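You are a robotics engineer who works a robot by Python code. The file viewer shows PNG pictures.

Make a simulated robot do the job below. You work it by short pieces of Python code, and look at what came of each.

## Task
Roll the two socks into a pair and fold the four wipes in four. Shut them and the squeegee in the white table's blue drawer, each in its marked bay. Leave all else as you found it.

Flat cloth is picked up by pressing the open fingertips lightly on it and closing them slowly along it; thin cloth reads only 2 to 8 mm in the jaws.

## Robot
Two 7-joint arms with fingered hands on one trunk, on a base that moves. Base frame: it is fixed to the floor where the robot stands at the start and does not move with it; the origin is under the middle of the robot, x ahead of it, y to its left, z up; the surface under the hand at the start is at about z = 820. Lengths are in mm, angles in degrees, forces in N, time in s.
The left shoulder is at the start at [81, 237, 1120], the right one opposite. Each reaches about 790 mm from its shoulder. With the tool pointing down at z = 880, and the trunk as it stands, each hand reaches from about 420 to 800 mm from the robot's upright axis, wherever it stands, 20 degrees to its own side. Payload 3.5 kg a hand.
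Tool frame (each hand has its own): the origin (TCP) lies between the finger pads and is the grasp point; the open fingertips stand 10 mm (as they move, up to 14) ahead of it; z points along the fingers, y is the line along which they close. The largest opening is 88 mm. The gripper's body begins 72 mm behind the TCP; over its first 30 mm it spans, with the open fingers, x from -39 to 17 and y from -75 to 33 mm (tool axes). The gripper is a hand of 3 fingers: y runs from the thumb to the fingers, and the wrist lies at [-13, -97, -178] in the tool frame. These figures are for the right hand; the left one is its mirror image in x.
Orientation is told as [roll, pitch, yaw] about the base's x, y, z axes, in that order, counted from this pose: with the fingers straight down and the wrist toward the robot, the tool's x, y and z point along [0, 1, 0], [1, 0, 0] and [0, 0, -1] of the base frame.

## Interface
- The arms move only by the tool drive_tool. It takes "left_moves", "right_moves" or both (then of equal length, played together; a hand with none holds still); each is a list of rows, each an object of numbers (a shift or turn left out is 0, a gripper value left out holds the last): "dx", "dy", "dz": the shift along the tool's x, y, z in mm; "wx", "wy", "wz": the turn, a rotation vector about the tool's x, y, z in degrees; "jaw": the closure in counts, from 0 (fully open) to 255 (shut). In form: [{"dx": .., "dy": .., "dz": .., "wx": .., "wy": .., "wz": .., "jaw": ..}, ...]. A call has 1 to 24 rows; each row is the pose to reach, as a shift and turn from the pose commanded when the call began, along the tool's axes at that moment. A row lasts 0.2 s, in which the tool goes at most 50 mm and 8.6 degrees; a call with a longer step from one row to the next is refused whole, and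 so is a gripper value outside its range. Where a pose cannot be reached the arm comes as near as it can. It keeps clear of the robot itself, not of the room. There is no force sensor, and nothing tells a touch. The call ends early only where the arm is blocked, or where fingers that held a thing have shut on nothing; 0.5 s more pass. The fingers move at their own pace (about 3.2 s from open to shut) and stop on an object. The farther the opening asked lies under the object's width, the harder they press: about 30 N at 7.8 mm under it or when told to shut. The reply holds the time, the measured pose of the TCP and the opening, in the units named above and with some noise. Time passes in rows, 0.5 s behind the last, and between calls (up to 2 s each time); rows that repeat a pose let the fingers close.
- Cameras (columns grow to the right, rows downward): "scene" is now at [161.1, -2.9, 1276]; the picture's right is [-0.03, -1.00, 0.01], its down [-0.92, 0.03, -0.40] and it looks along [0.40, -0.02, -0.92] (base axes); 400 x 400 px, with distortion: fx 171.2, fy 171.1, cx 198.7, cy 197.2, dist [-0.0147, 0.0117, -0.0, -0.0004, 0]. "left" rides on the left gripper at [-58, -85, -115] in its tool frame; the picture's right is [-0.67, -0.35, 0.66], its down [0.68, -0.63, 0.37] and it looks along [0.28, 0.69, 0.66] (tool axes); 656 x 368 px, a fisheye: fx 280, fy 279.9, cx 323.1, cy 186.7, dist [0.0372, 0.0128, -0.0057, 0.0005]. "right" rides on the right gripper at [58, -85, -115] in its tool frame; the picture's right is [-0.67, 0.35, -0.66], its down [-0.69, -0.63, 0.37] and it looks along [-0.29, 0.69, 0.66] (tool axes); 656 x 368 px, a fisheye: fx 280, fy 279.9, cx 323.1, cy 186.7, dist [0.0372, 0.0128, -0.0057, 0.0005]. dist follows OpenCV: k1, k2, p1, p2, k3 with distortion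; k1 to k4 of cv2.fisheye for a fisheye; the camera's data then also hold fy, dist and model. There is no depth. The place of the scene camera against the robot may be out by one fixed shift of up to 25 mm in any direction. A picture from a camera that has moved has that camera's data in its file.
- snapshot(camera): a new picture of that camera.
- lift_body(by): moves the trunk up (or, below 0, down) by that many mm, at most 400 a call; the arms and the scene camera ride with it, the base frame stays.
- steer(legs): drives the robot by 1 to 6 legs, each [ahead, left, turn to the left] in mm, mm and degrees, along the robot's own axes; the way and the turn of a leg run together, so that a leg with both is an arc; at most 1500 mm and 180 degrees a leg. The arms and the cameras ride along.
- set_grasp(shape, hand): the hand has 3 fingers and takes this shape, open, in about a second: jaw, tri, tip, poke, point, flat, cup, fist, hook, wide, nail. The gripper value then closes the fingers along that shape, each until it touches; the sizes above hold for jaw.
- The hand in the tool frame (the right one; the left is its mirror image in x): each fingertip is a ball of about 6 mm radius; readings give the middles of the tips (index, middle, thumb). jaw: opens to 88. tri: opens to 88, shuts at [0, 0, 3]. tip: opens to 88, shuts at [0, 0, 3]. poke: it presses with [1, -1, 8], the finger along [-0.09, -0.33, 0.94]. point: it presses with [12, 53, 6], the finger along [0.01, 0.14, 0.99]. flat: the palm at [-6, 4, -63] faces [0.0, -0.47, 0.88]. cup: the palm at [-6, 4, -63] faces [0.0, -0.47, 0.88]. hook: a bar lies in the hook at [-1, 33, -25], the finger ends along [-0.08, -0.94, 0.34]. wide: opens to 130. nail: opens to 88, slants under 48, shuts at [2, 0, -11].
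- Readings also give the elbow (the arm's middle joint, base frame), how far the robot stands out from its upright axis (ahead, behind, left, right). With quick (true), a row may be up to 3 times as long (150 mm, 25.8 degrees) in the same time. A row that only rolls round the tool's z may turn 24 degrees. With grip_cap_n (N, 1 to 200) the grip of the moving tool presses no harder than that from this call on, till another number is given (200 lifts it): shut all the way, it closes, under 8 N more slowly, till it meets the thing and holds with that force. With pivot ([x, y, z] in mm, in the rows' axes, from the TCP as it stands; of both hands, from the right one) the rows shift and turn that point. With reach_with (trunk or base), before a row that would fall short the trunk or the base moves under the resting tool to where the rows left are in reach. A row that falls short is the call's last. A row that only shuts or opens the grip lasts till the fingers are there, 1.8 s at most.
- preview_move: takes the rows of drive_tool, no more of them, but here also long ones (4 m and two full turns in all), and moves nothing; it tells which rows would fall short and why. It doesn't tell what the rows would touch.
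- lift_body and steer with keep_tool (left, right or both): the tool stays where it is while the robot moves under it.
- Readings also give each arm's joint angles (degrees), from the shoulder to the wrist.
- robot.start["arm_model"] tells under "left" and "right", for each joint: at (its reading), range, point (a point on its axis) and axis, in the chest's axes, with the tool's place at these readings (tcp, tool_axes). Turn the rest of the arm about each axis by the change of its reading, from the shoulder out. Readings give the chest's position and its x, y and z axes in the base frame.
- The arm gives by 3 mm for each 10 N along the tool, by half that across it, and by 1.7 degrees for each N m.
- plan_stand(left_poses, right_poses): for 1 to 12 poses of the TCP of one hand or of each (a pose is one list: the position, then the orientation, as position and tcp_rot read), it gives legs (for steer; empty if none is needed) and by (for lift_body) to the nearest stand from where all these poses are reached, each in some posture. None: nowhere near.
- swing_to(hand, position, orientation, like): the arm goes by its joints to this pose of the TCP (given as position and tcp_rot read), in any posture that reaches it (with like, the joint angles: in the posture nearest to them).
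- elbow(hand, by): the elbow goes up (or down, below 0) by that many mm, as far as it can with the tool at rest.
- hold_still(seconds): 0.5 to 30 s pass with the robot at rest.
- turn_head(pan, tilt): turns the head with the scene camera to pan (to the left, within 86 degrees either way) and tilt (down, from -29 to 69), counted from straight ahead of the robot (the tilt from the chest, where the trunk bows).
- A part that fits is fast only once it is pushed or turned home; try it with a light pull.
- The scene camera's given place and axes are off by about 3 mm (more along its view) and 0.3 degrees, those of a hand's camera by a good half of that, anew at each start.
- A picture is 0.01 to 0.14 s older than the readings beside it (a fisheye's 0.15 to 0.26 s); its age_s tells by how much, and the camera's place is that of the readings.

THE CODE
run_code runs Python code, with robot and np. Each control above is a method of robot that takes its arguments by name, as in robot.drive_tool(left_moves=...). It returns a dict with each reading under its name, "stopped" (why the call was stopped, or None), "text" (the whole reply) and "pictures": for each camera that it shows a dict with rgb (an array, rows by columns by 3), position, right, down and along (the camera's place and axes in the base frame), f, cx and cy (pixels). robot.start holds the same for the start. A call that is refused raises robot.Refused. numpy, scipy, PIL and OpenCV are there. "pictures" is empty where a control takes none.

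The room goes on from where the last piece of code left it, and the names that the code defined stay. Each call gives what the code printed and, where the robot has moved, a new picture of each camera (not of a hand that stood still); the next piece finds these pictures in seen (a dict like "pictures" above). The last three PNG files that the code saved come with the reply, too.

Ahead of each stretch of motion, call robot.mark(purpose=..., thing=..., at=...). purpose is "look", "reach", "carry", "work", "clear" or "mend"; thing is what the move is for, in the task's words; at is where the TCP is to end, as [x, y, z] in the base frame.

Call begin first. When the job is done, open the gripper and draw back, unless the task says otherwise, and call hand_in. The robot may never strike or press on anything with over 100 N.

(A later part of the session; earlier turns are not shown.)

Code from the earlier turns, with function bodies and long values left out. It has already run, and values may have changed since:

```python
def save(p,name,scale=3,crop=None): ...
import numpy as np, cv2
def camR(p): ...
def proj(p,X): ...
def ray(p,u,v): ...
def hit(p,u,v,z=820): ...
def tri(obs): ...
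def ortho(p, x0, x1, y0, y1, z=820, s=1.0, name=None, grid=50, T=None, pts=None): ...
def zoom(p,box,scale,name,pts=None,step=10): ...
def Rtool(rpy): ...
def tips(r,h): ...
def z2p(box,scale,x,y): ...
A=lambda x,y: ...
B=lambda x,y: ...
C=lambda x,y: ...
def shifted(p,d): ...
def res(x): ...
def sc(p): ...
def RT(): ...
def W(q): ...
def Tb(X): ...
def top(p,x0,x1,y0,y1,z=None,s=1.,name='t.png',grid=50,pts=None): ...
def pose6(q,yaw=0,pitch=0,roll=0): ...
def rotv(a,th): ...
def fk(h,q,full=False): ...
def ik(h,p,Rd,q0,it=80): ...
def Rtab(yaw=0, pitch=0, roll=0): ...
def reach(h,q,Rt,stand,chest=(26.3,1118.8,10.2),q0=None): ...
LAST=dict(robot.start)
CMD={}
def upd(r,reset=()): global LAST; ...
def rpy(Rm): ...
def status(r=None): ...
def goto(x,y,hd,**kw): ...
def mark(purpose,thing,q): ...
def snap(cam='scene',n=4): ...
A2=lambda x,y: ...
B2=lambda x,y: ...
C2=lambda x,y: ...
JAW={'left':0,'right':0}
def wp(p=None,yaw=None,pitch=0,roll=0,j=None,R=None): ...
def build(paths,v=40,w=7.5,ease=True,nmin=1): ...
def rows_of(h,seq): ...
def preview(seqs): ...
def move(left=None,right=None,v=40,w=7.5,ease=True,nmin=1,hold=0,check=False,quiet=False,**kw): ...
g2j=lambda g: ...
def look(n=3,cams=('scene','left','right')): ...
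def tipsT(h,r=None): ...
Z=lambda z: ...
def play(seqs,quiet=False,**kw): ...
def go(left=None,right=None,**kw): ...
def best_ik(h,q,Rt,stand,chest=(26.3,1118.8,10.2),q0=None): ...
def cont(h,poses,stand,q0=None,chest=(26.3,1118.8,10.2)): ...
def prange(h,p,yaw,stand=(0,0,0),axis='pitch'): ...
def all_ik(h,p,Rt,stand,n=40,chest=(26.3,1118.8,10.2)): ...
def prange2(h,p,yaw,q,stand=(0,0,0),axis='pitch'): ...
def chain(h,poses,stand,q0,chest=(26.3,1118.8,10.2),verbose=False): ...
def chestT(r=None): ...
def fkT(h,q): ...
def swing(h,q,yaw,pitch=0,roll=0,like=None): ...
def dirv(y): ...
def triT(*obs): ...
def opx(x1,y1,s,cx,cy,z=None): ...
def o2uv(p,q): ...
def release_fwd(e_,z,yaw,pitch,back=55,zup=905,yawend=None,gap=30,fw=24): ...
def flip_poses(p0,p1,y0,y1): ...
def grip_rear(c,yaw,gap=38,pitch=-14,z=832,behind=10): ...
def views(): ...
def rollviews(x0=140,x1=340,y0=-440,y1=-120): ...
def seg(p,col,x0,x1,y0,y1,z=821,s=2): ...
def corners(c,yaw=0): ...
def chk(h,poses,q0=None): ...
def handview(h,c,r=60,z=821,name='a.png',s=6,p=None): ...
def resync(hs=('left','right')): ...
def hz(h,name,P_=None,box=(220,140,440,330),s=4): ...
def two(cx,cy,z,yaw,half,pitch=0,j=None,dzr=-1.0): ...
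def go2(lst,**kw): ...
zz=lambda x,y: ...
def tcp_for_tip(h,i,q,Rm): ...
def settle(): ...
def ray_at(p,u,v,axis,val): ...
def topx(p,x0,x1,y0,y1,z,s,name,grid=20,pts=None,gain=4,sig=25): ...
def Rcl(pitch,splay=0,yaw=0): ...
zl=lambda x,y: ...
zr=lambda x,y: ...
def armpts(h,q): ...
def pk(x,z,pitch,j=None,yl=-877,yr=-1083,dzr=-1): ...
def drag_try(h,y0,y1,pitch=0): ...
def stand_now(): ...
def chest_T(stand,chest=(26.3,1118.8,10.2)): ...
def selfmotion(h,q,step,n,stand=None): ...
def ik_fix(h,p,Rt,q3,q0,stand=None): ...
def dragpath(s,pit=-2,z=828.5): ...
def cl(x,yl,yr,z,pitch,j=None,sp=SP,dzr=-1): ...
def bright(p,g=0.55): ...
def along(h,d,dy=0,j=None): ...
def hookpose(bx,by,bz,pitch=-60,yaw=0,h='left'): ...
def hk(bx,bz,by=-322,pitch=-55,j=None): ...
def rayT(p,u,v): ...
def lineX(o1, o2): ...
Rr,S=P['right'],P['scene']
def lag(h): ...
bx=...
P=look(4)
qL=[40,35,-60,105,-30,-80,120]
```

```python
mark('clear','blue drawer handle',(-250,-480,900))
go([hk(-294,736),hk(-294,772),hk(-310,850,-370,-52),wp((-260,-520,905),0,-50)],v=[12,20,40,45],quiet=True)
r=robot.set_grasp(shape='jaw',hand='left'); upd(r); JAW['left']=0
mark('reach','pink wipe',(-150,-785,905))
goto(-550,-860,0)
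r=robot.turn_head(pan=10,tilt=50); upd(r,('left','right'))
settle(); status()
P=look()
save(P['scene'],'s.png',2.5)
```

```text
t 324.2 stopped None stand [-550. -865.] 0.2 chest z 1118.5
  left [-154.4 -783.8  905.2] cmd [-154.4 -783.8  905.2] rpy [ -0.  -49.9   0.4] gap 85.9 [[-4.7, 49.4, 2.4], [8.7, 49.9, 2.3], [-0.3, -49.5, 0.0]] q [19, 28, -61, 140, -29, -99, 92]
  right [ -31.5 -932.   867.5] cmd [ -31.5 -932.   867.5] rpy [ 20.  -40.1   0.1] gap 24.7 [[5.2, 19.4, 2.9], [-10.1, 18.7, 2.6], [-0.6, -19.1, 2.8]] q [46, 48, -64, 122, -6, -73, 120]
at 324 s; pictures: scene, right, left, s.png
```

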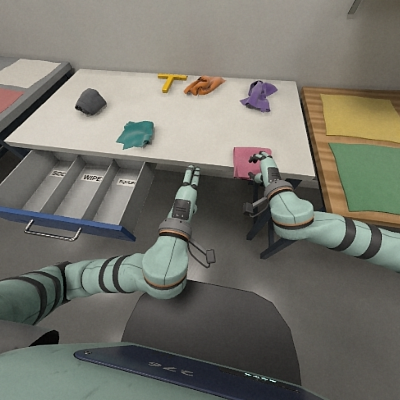

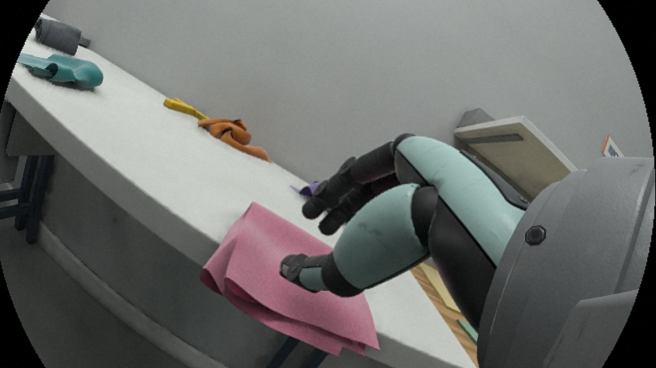

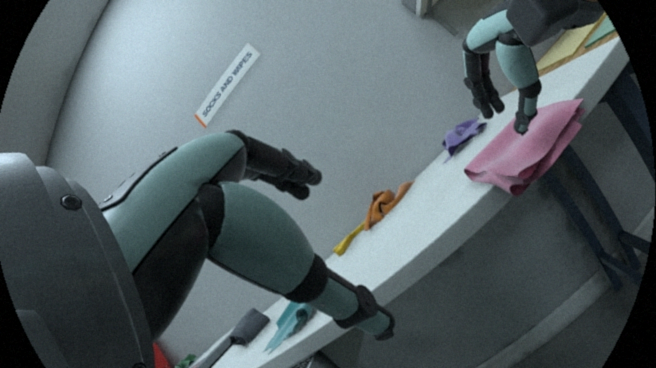

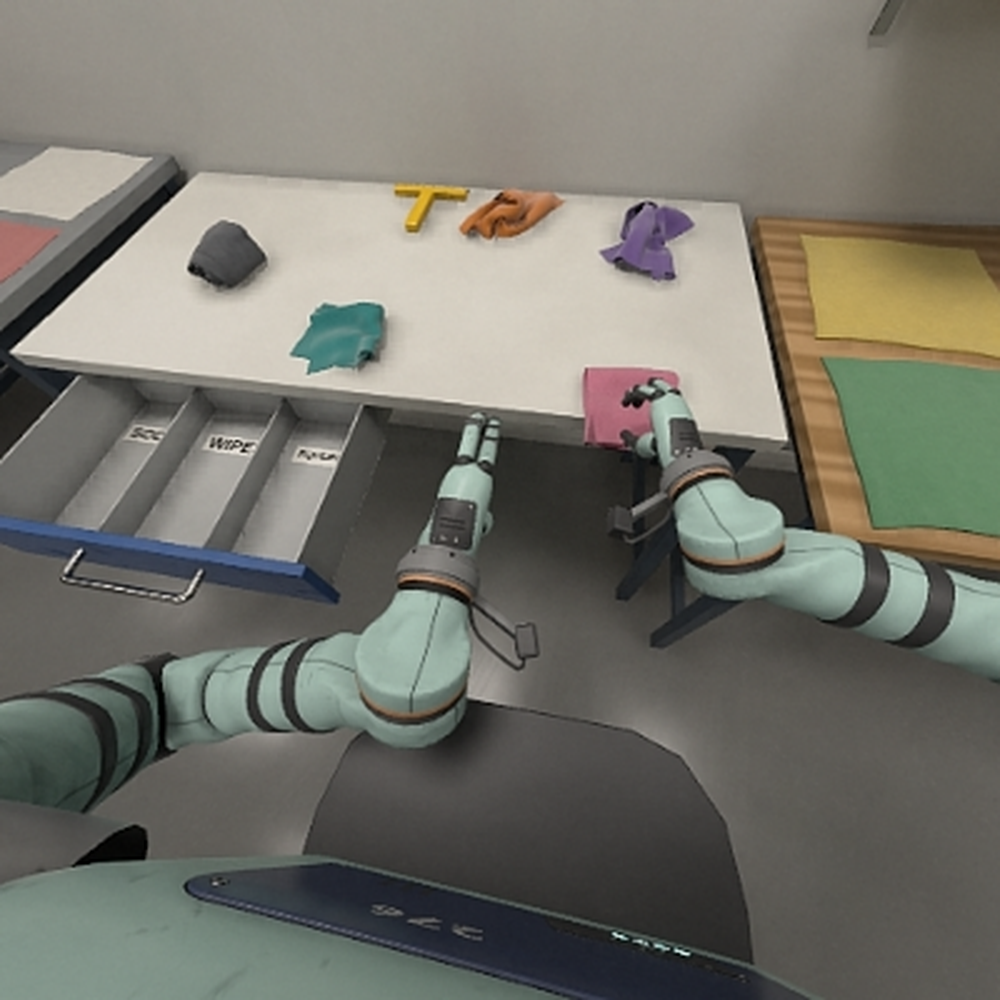

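```python
P=look(6)
zoom(bright(P['left'],.7),(450,80,600,210),6,'a.png')
zoom(bright(P['right'],.7),(190,190,400,368),5,'b.png')
```

```text
at 324 s; pictures: a.png, b.png
```

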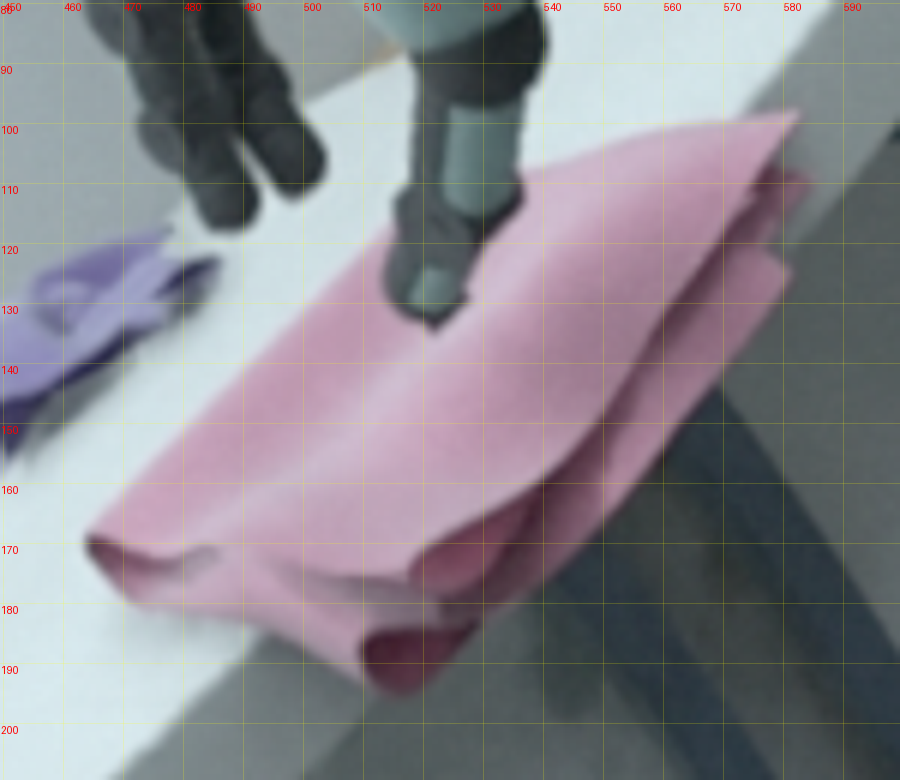

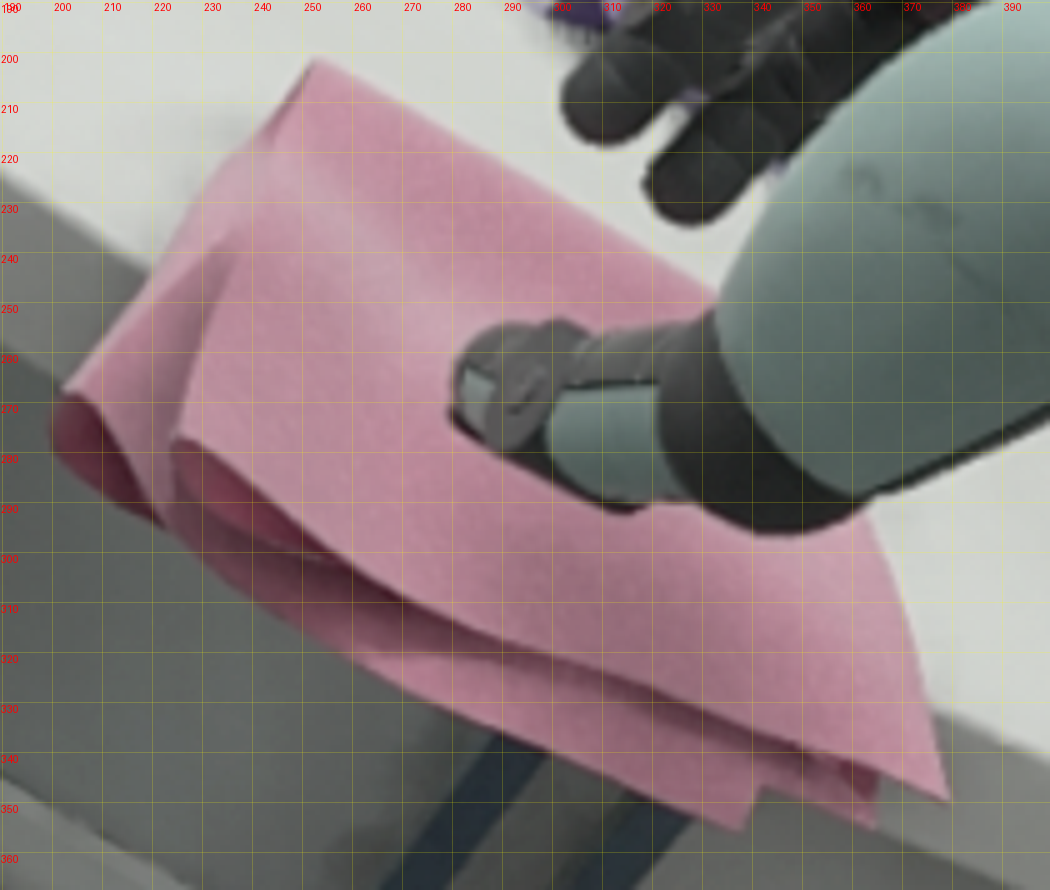

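```python
Lp,Rp=P['left'],P['right']
print('top corner',triT((Lp,582.5,98),(Rp,379.5,350)))
print('2nd layer corner',triT((Lp,581.5,125),(Rp,338,356)))
print('bottom corner',triT((Lp,585,109.5),(Rp,365.5,355.5)))
print('upper loop',triT((Lp,517.5,174),(Rp,224.5,277.5)))
print('lower loop',triT((Lp,510,186),(Rp,202.5,268.5)),triT((Lp,516,195.5),(Rp,203,281)))
print('far left',triT((Lp,464,168.5),(Rp,253,201)))
yc=-948
app=[wp((-90,-900,850),0,-60,j=g2j(70)),wp((-42,yc,814),0,-75,j=g2j(66)),wp((-5,yc,812),0,-75)]
carry=[wp((-12,yc,826),0,-75),wp((-20,yc+20,900),0,-55),wp((-70,-700,965),0,-38),wp((-60,-420,935),0,-28),wp((-52,-306,850),0,-25),wp((-52,-306,785),0,-25),wp((-120,-306,702),0,-8)]
Rr_=[wp((-50,-1020,900),0,-40),wp((-70,-1120,920),0,-35),wp((-70,-1120,920),0,-35)]
move(app,Rr_,check=True); 
for k in(3,5,7): move(app+carry[:k],Rr_+[Rr_[-1]]*k,check=True)
```

```text
top corner (array([  -32.9, -1010.1,   824.6]), [[-1.1, 0.8], [1.6, 1.5]])
2nd layer corner (array([ -35.4, -988.3,  808.8]), [[-1.3, 0.6], [1.3, 1.9]])
bottom corner (array([  -27.2, -1007.8,   812.8]), [[-0.9, 0.6], [1.2, 1.3]])
upper loop (array([ -45.4, -903. ,  826.8]), [[-0.1, -0.1], [-0.1, 0.3]])
lower loop (array([ -46.5, -890.2,  824.5]), [[-0.3, -0.1], [-0.1, 0.6]]) (array([ -33.9, -891.3,  808.8]), [[-0.3, -0.1], [-0.0, 0.6]])
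far left (array([  56.7, -880.9,  844.5]), [[0.5, 0.2], [0.1, -0.8]])
9 rows: every row is in reach
left fingertips at the last pose, as now bent (base frame): [[203.0, -625.0, 860.0], [207.0, -612.0, 859.0], [178.0, -614.0, 763.0]]
right fingertips at the last pose, as now bent (base frame): [[101.0, -766.0, 929.0], [97.0, -781.0, 929.0], [70.0, -763.0, 907.0]]
20 rows: every row is in reach
left fingertips at the last pose, as now bent (base frame): [[227.0, -375.0, 994.0], [231.0, -362.0, 993.0], [151.0, -351.0, 933.0]]
right fingertips at the last pose, as now bent (base frame): [[101.0, -766.0, 929.0], [97.0, -781.0, 929.0], [70.0, -763.0, 907.0]]
28 rows: every row is in reach
left fingertips at the last pose, as now bent (base frame): [[349.0, 0.0, 869.0], [353.0, 14.0, 868.0], [262.0, 28.0, 828.0]]
right fingertips at the last pose, as now bent (base frame): [[101.0, -766.0, 929.0], [97.0, -781.0, 929.0], [70.0, -763.0, 907.0]]
33 rows: every row is in reach
left fingertips at the last pose, as now bent (base frame): [[287.0, 16.0, 707.0], [290.0, 30.0, 706.0], [192.0, 46.0, 694.0]]
right fingertips at the last pose, as now bent (base frame): [[101.0, -766.0, 929.0], [97.0, -781.0, 929.0], [70.0, -763.0, 907.0]]
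at 324 s; pictures: scene
```

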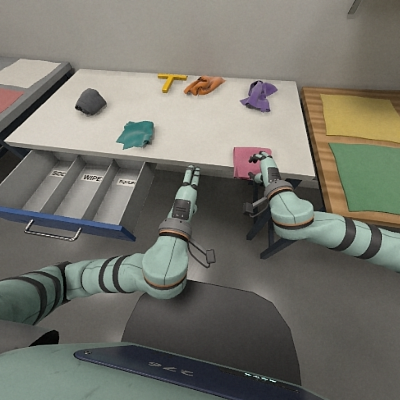

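```python
mark('reach','pink wipe',(-10,-948,820))
app=[wp((-110,-880,860),0,-60,j=g2j(74)),wp((-66,-944,818),0,-73,j=g2j(64)),wp((-9,yc,816),0,-75,j=g2j(58))]
Rr_=[wp((-45,-1060,900),0,-40),wp((-70,-1130,925),0,-35),wp((-70,-1130,925),0,-35)]
go(app,Rr_,v=[40,35,22],quiet=True)
go([wp((-11,yc,819),0,-75,j=g2j(30)),wp((-12,yc,823),0,-75,j=255)],hold=2,grip_cap_n=14)
P=look(4)
zoom(bright(P['left'],.7),(200,100,520,368),3,'a.png',step=0)
save(P['scene'],'s.png',5,(190,110,330,220))
```

```text
t 334.0 stopped None stand [-550. -865.] 0.2 chest z 1118.9
  left [ -11.9 -947.8  822.8] cmd [ -12. -948.  823.] rpy [ -0.7 -75.1   0.7] gap 4.8 [[-6.2, 8.5, 2.9], [9.7, 9.3, 2.1], [-0.5, -5.2, 2.2]] q [44, -1, -67, 64, -59, -92, 137]
  right [  -69.7 -1129.7   925.4] cmd [  -70. -1130.   925.] rpy [ -0.1 -35.1   0.3] gap 24.7 [[5.2, 19.4, 2.9], [-10.1, 18.7, 2.6], [-0.6, -19.1, 2.8]] q [39, 85, -52, 142, 15, -78, 118]
at 334 s; pictures: scene, right, left, a.png, s.png
```

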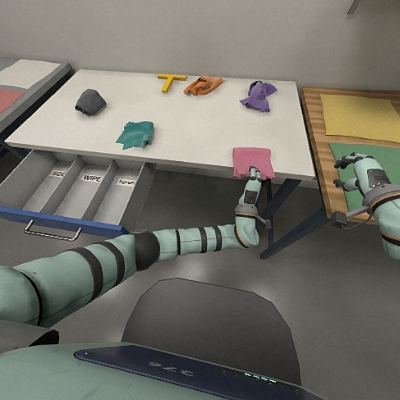

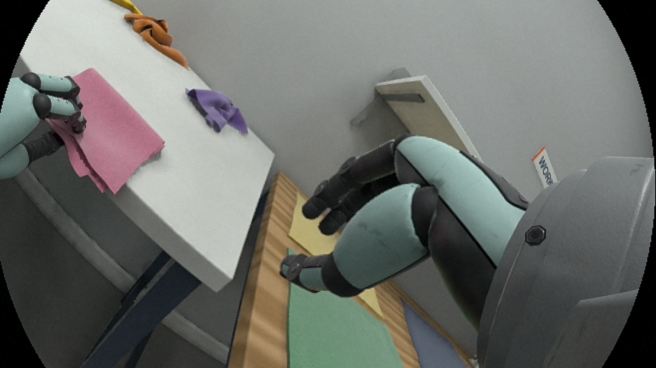

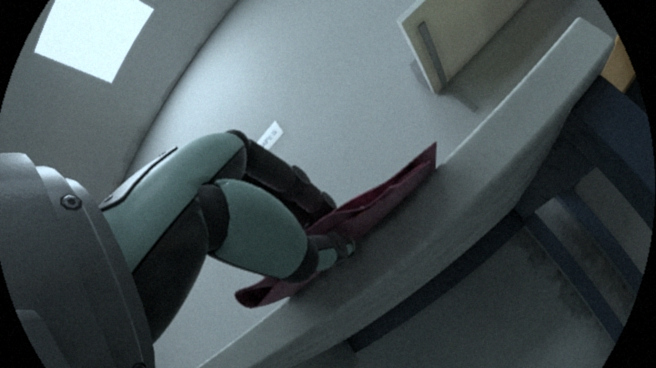

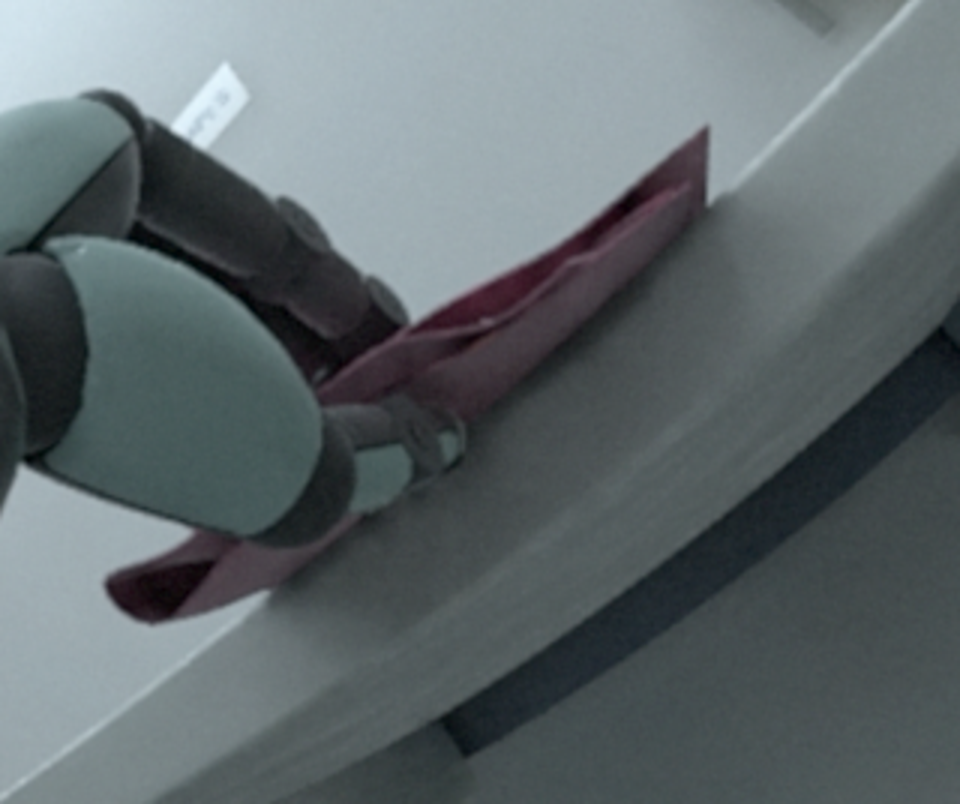

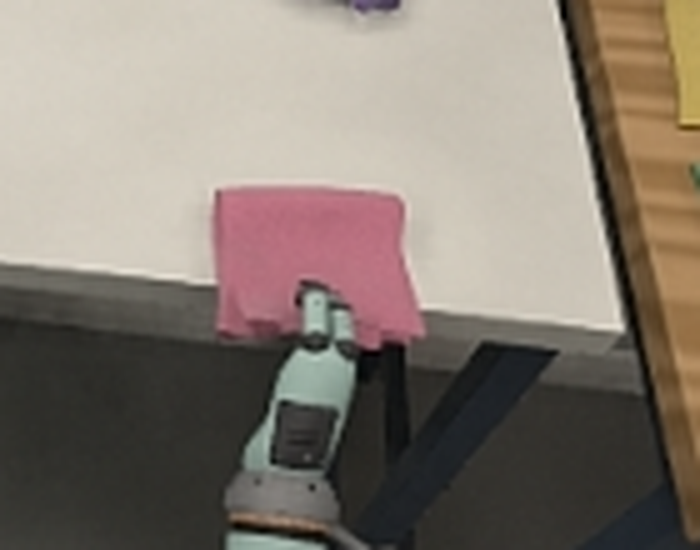

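```python
mark('carry','pink wipe to the WIPES bay',(-120,-306,702))
go([wp((-18,yc+15,885),0,-58),wp((-55,-800,955),0,-38),wp((-70,-520,945),0,-30),wp((-66,-340,900),0,-27),wp((-62,-308,840),0,-26)],v=[30,42,46,40,30])
P=look(4)
save(bright(P['left'],.7),'l.png',1.5)
save(bright(P['scene'],.8),'s.png',5,(0,90,190,260))
print(armpts('left',LAST['left_joint angles']))
```

```text
t 339.6 stopped None stand [-550. -865.] 0.2 chest z 1118.5
  left [ -61.8 -308.   839.6] cmd [ -62. -308.  840.] rpy [ -0.2 -26.2   0.1] gap 3.6 [[-2.9, 7.4, 3.0], [9.3, 7.6, 2.9], [-0.1, -4.3, 1.9]] q [-6, 61, 16, 93, 84, -32, -7]
  right [  -69.6 -1128.2   925.9] cmd [  -70. -1130.   925.] rpy [ -0.2 -35.1   0.4] gap 24.7 [[5.2, 19.4, 2.9], [-10.1, 18.7, 2.6], [-0.6, -19.1, 2.8]] q [39, 85, -52, 142, 15, -78, 118]
[[-490. -690. 1113.]
 [-492. -623. 1113.]
 [-506. -544. 1071.]
 [-511. -355.  973.]
 [-423. -319.  959.]
 [-231. -295.  958.]
 [-181. -295.  934.]]
at 340 s; pictures: scene, left, l.png, s.png
```

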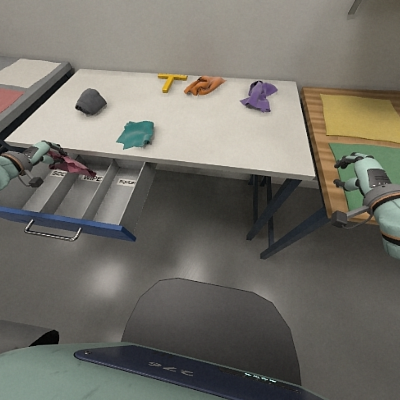

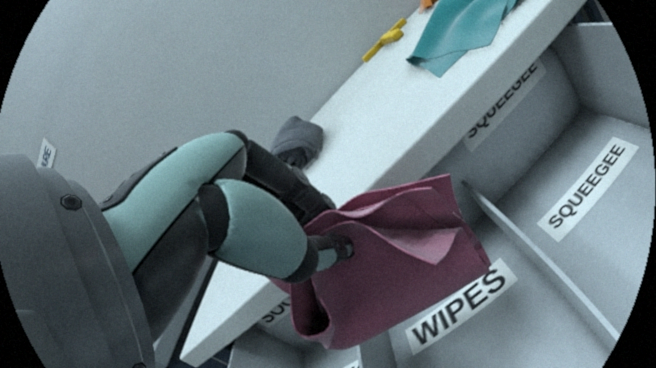

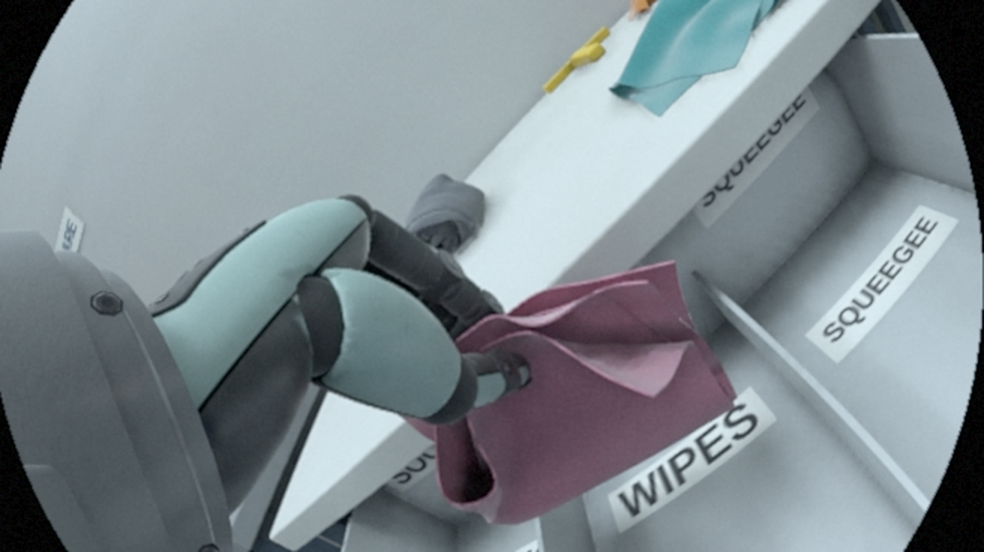

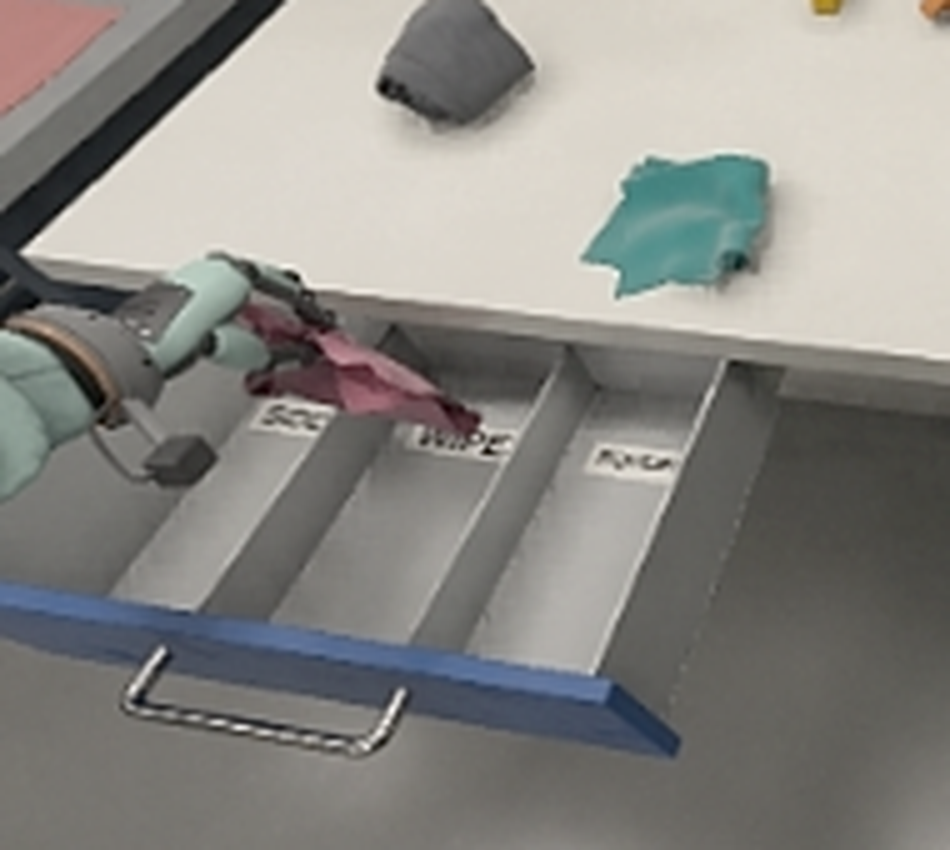

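```python
yb=-306
go([wp((-48,yb,790),0,-28),wp((-60,yb,766),0,-26),wp((-92,yb,744),0,-20),wp((-120,yb,724),0,-13),wp((-116,yb,707),0,-10)],v=[28,20,22,20,14])
P=look(4)
save(bright(P['left'],.7),'l.png',1.5)
save(bright(P['scene'],.8),'s.png',6,(0,110,160,260))
print(armpts('left',LAST['left_joint angles']))
```

```text
t 341.9 stopped None stand [-550. -865.] 0.2 chest z 1118.1
  left [-115.9 -305.5  706.3] cmd [-116. -306.  707.] rpy [-0.2 -9.9  0.1] gap 3.6 [[-2.9, 7.4, 3.0], [9.3, 7.6, 2.9], [-0.1, -4.3, 1.9]] q [-4, 57, 6, 82, 84, -36, -12]
  right [  -69.5 -1128.1   925.8] cmd [  -70. -1130.   925.] rpy [ -0.2 -35.1   0.4] gap 24.7 [[5.2, 19.4, 2.9], [-10.1, 18.7, 2.6], [-0.6, -19.1, 2.8]] q [39, 85, -51, 142, 15, -78, 118]
[[-489. -690. 1112.]
 [-491. -623. 1113.]
 [-505. -547. 1065.]
 [-509. -369.  949.]
 [-430. -328.  913.]
 [-244. -292.  867.]
 [-204. -292.  830.]]
at 342 s; pictures: scene, left, l.png, s.png
```

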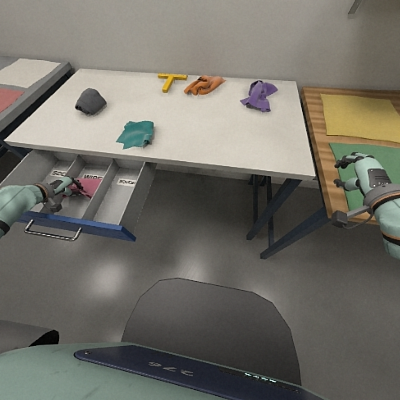

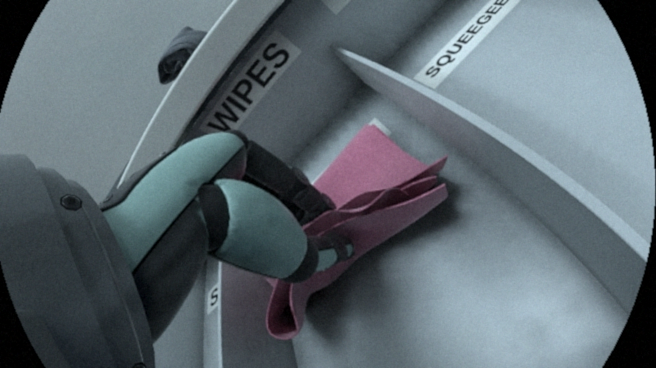

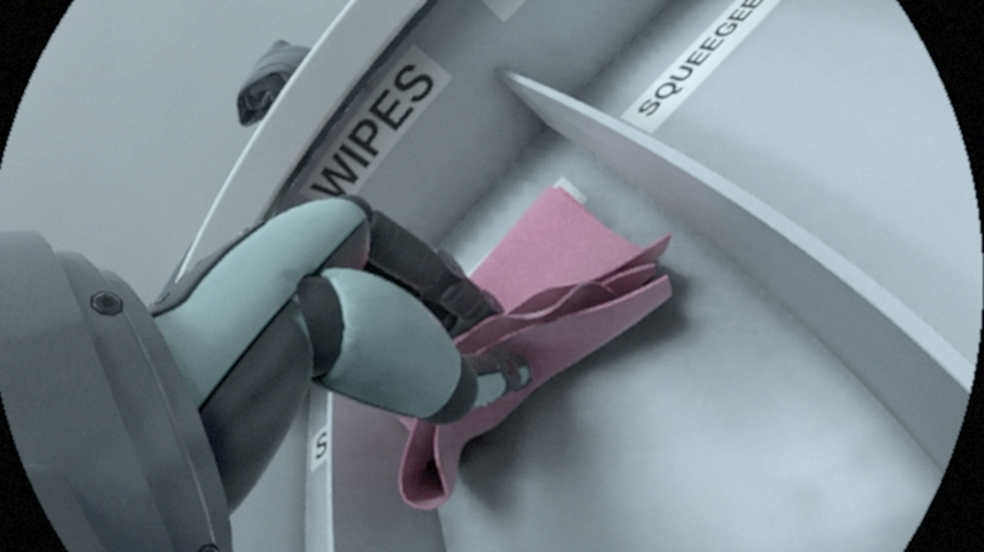

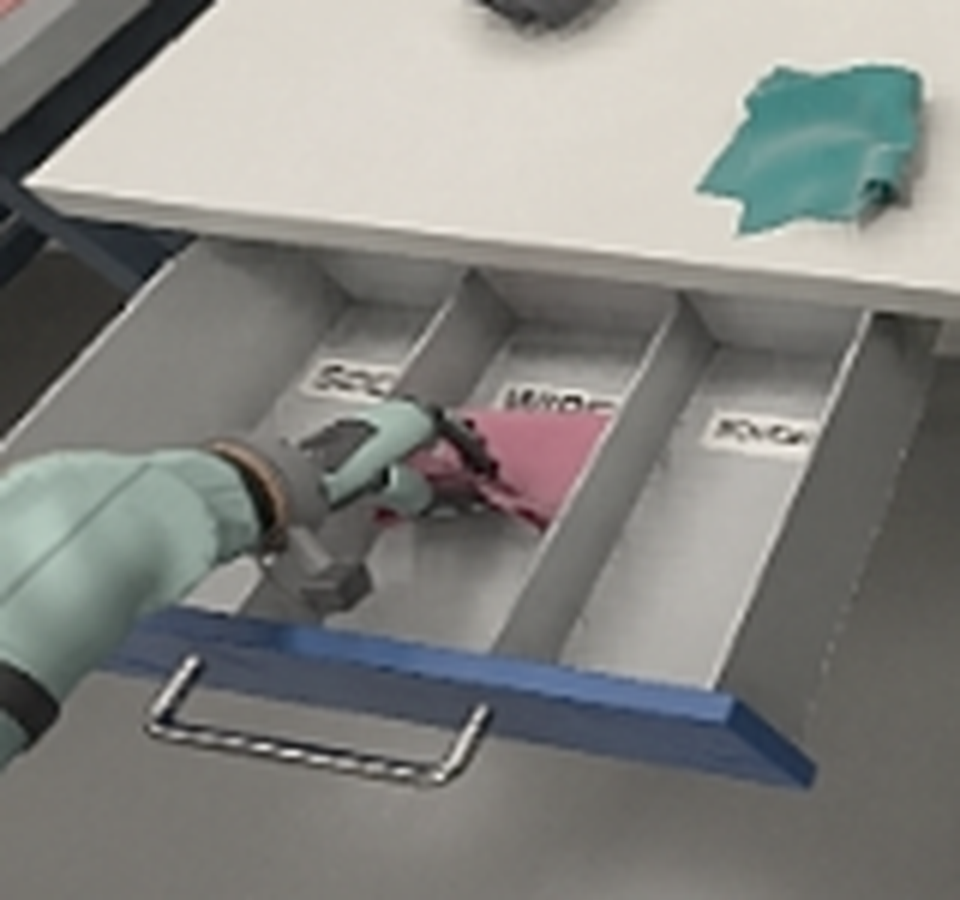

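```python
mark('clear','pink wipe',(-125,-310,800))
go([wp((-118,yb,710),0,-8,j=g2j(40)),wp((-126,yb,722),0,-4,j=g2j(76)),wp((-128,yb-4,775),0,-6,j=g2j(80))],v=[14,14,24],grip_cap_n=200)
P=look(4)
save(bright(P['left'],.7),'l.png',1.5)
top(P['left'],-260,60,-420,-190,z=688,s=3,name='a.png',grid=20)
```

```text
t 345.8 stopped None stand [-550. -865.] 0.2 chest z 1118.1
  left [-127.9 -309.7  774.8] cmd [-128. -310.  775.] rpy [ 0.2 -5.7  0.2] gap 79.7 [[-5.3, 46.0, 3.2], [10.3, 45.1, 4.2], [0.0, -46.6, 1.6]] q [-11, 67, 10, 94, 84, -44, 5]
  right [  -69.7 -1128.2   925.7] cmd [  -70. -1130.   925.] rpy [ -0.2 -35.1   0.4] gap 24.7 [[5.2, 19.4, 2.9], [-10.1, 18.7, 2.6], [-0.6, -19.1, 2.8]] q [39, 85, -51, 142, 15, -78, 118]
at 346 s; pictures: scene, left, l.png, a.png
```

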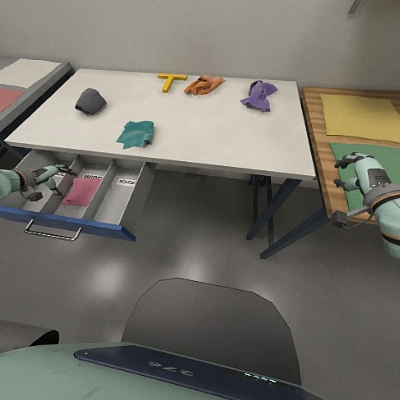

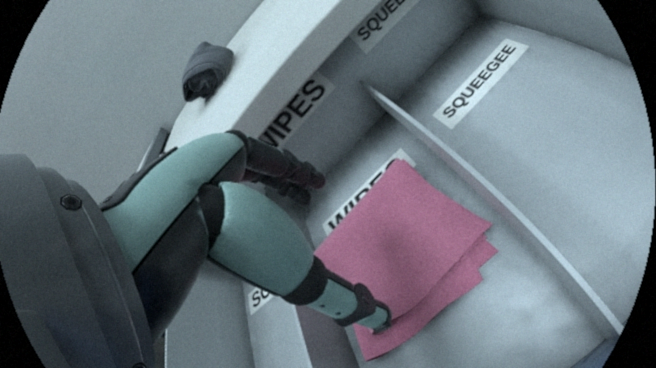

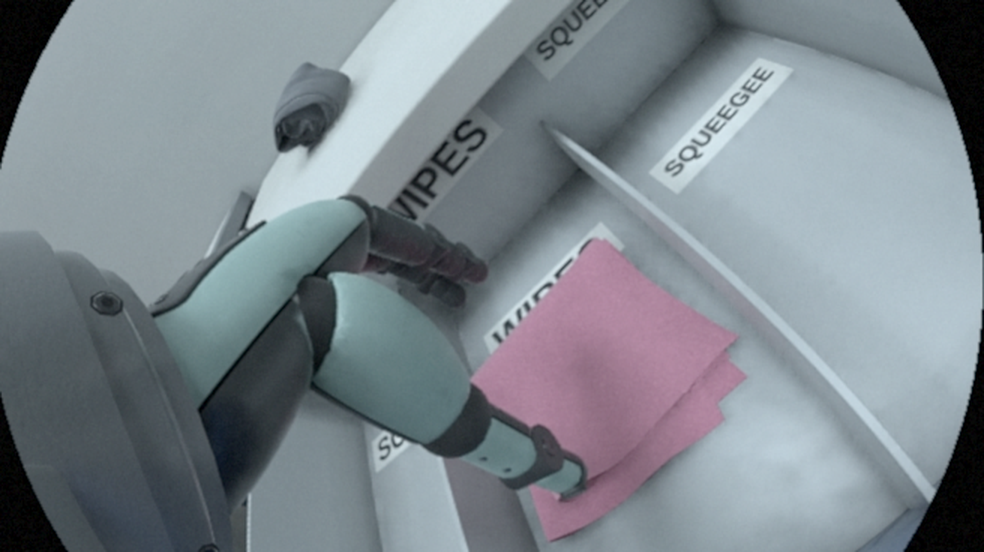

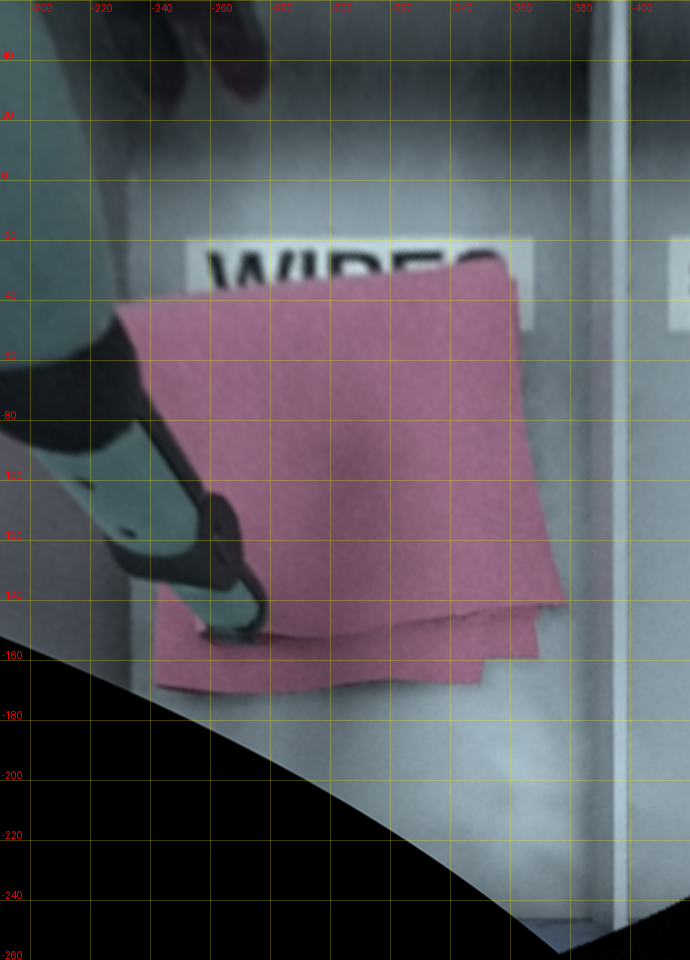

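```python
mark('reach','teal wipe: loose corner',(10,-450,900))
go([wp((-115,-325,850),0,-10,j=g2j(60)),wp((-40,-410,905),0,-10,j=g2j(44)),wp((20,-440,900),0,-5,j=g2j(40))],v=40)
P=look(6)
save(bright(P['left'],.8),'l.png',1.6)
topx(P['left'],0,220,-600,-390,826,4.5,'a.png',gain=2.5)
topx(P['scene'],0,220,-600,-390,826,4.5,'b.png',gain=2)
```

```text
t 348.7 stopped None stand [-550. -865.] 0.2 chest z 1118.4
  left [  20.2 -440.   899.5] cmd [  20. -440.  900.] rpy [-0.3 -4.9 -0. ] gap 39.6 [[-5.0, 24.8, 3.4], [9.0, 25.7, 3.8], [0.3, -27.3, 2.5]] q [32, 72, -15, 97, 78, -70, 43]
  right [  -69.5 -1128.5   925.6] cmd [  -70. -1130.   925.] rpy [ -0.2 -35.1   0.3] gap 24.7 [[5.2, 19.4, 2.9], [-10.1, 18.7, 2.6], [-0.6, -19.1, 2.8]] q [39, 85, -51, 142, 15, -78, 118]
at 349 s; pictures: scene, left, l.png, a.png, b.png
```

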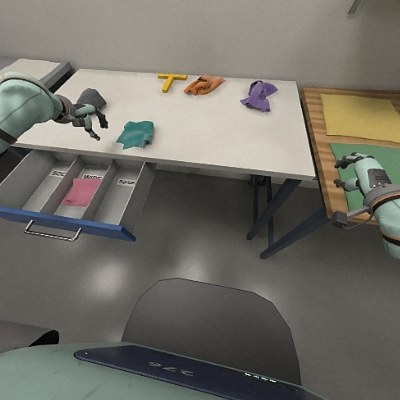

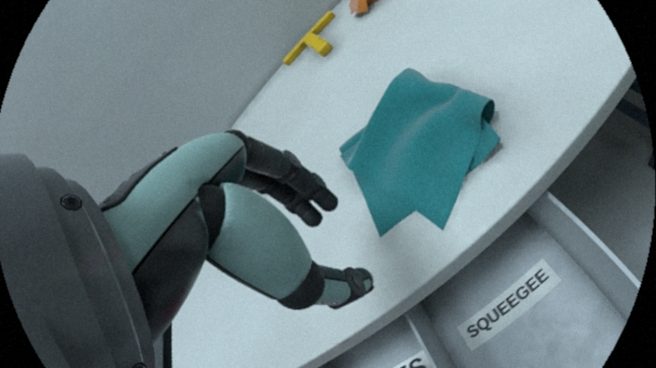

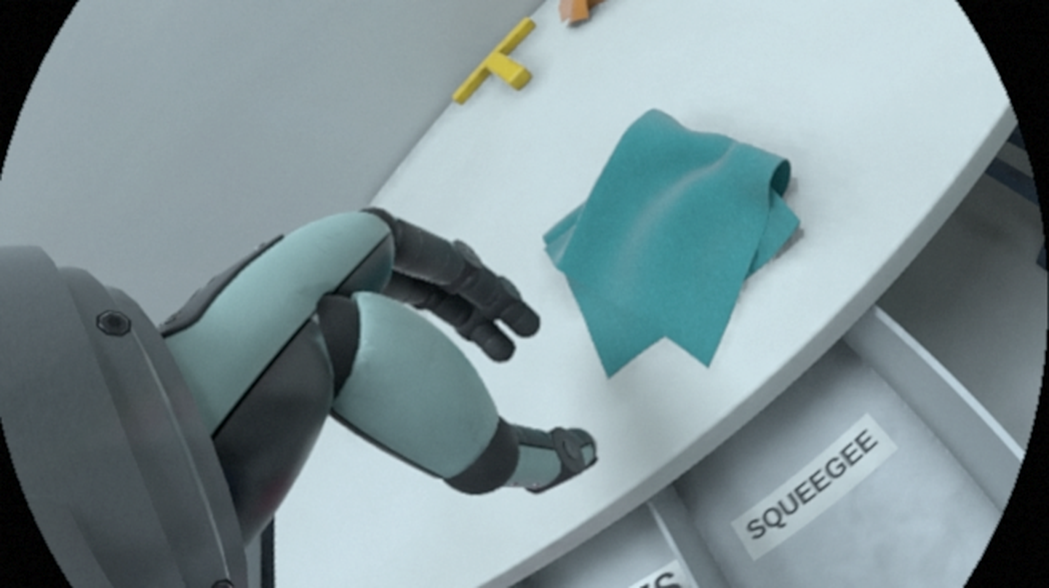

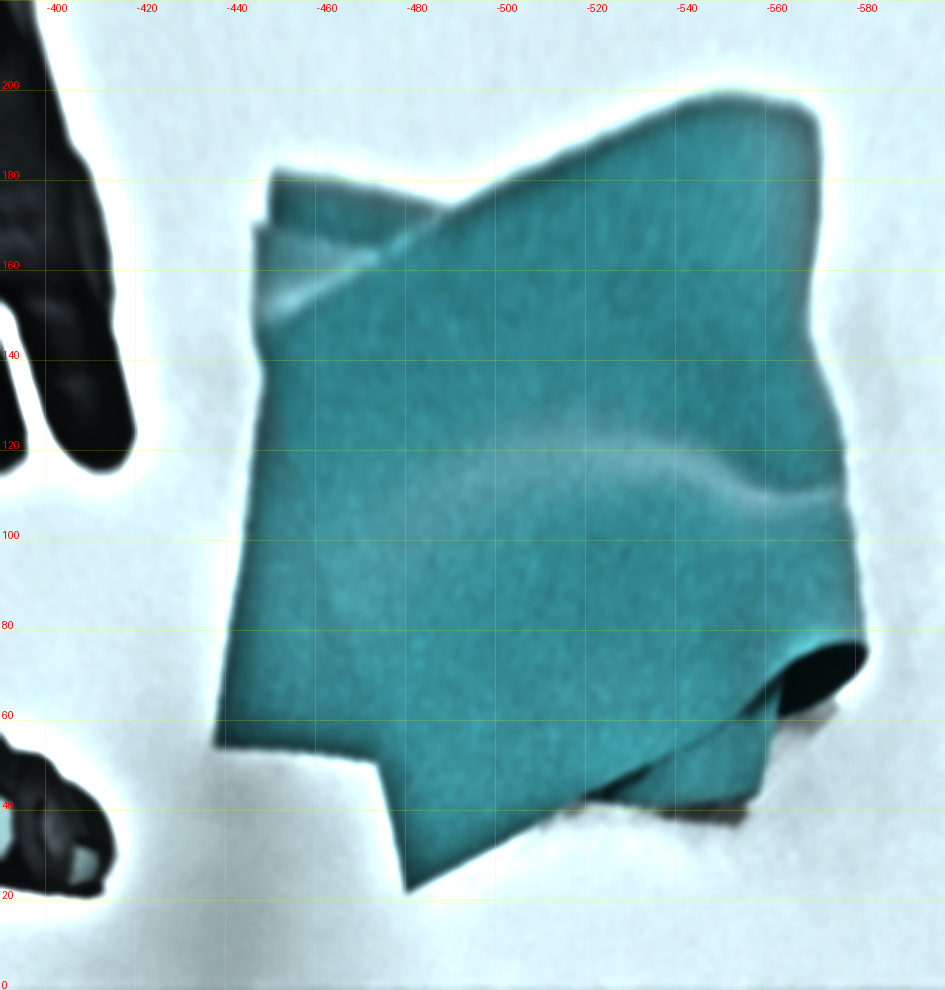

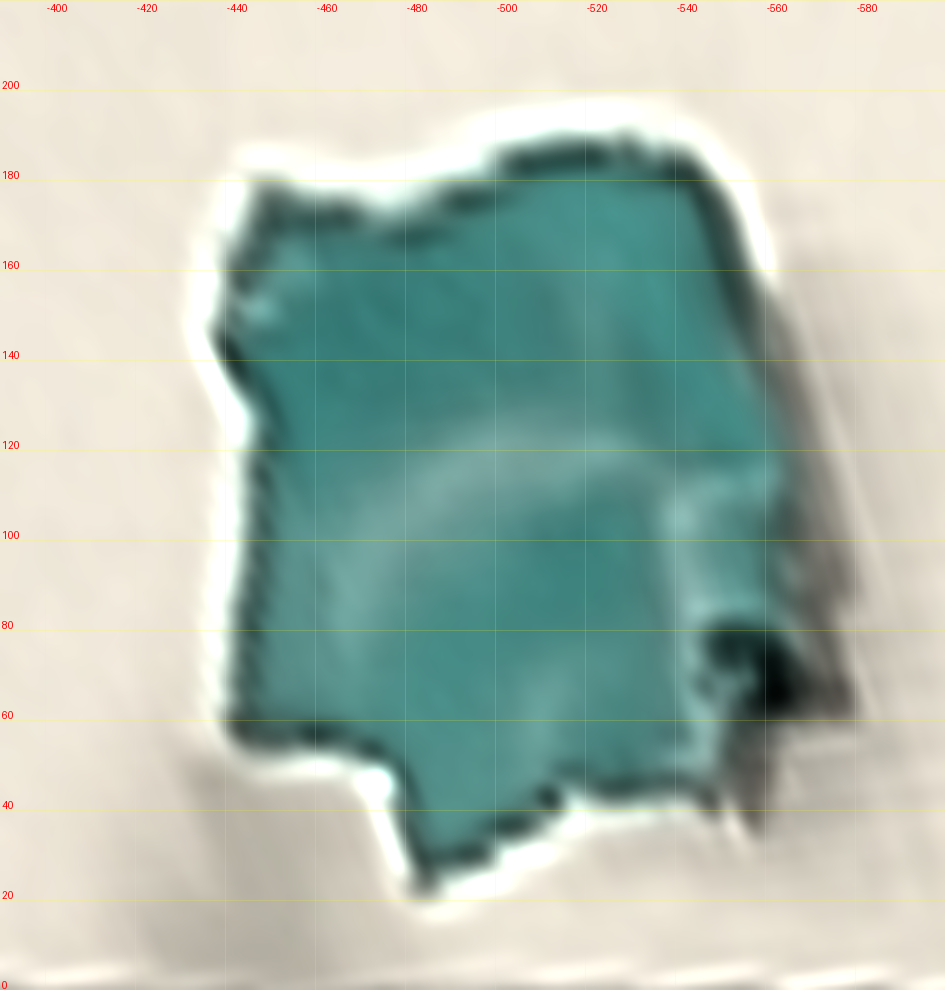

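```python
mark('work','teal wipe: slide its corner over the edge',(56,-790,832))
g=g2j(68)
go([wp((95,-495,868),0,-1,j=g),wp((108,-503,845),0,-1),wp((108,-503,832),0,-1),wp((104,-540,832),0,-1),wp((75,-700,832),0,-1),wp((58,-790,832),0,-1)],v=[40,25,12,22,36,30])
P=look(4)
topx(P['left'],-70,170,-890,-660,826,4,'a.png',gain=2,pts=tipsT('left'))
topx(P['scene'],-70,170,-890,-660,821,4,'b.png',gain=2)
save(bright(P['right'],.8),'r.png',1.6)
```

```text
t 352.8 stopped None stand [-550. -865.] 0.2 chest z 1118.5
  left [  57.2 -791.5  833.1] cmd [  58. -790.  832.] rpy [-0.1 -0.8 -0.1] gap 50.9 [[-4.8, 28.9, 4.5], [8.9, 34.9, 3.5], [-0.3, -27.0, 2.9]] q [59, 25, -40, 88, 52, -99, 82]
  right [  -70.2 -1129.5   925.6] cmd [  -70. -1130.   925.] rpy [ -0.1 -35.1   0.3] gap 24.7 [[5.2, 19.4, 2.9], [-10.1, 18.7, 2.6], [-0.6, -19.1, 2.8]] q [39, 85, -51, 142, 15, -78, 118]
at 353 s; pictures: scene, left, a.png, b.png, r.png
```

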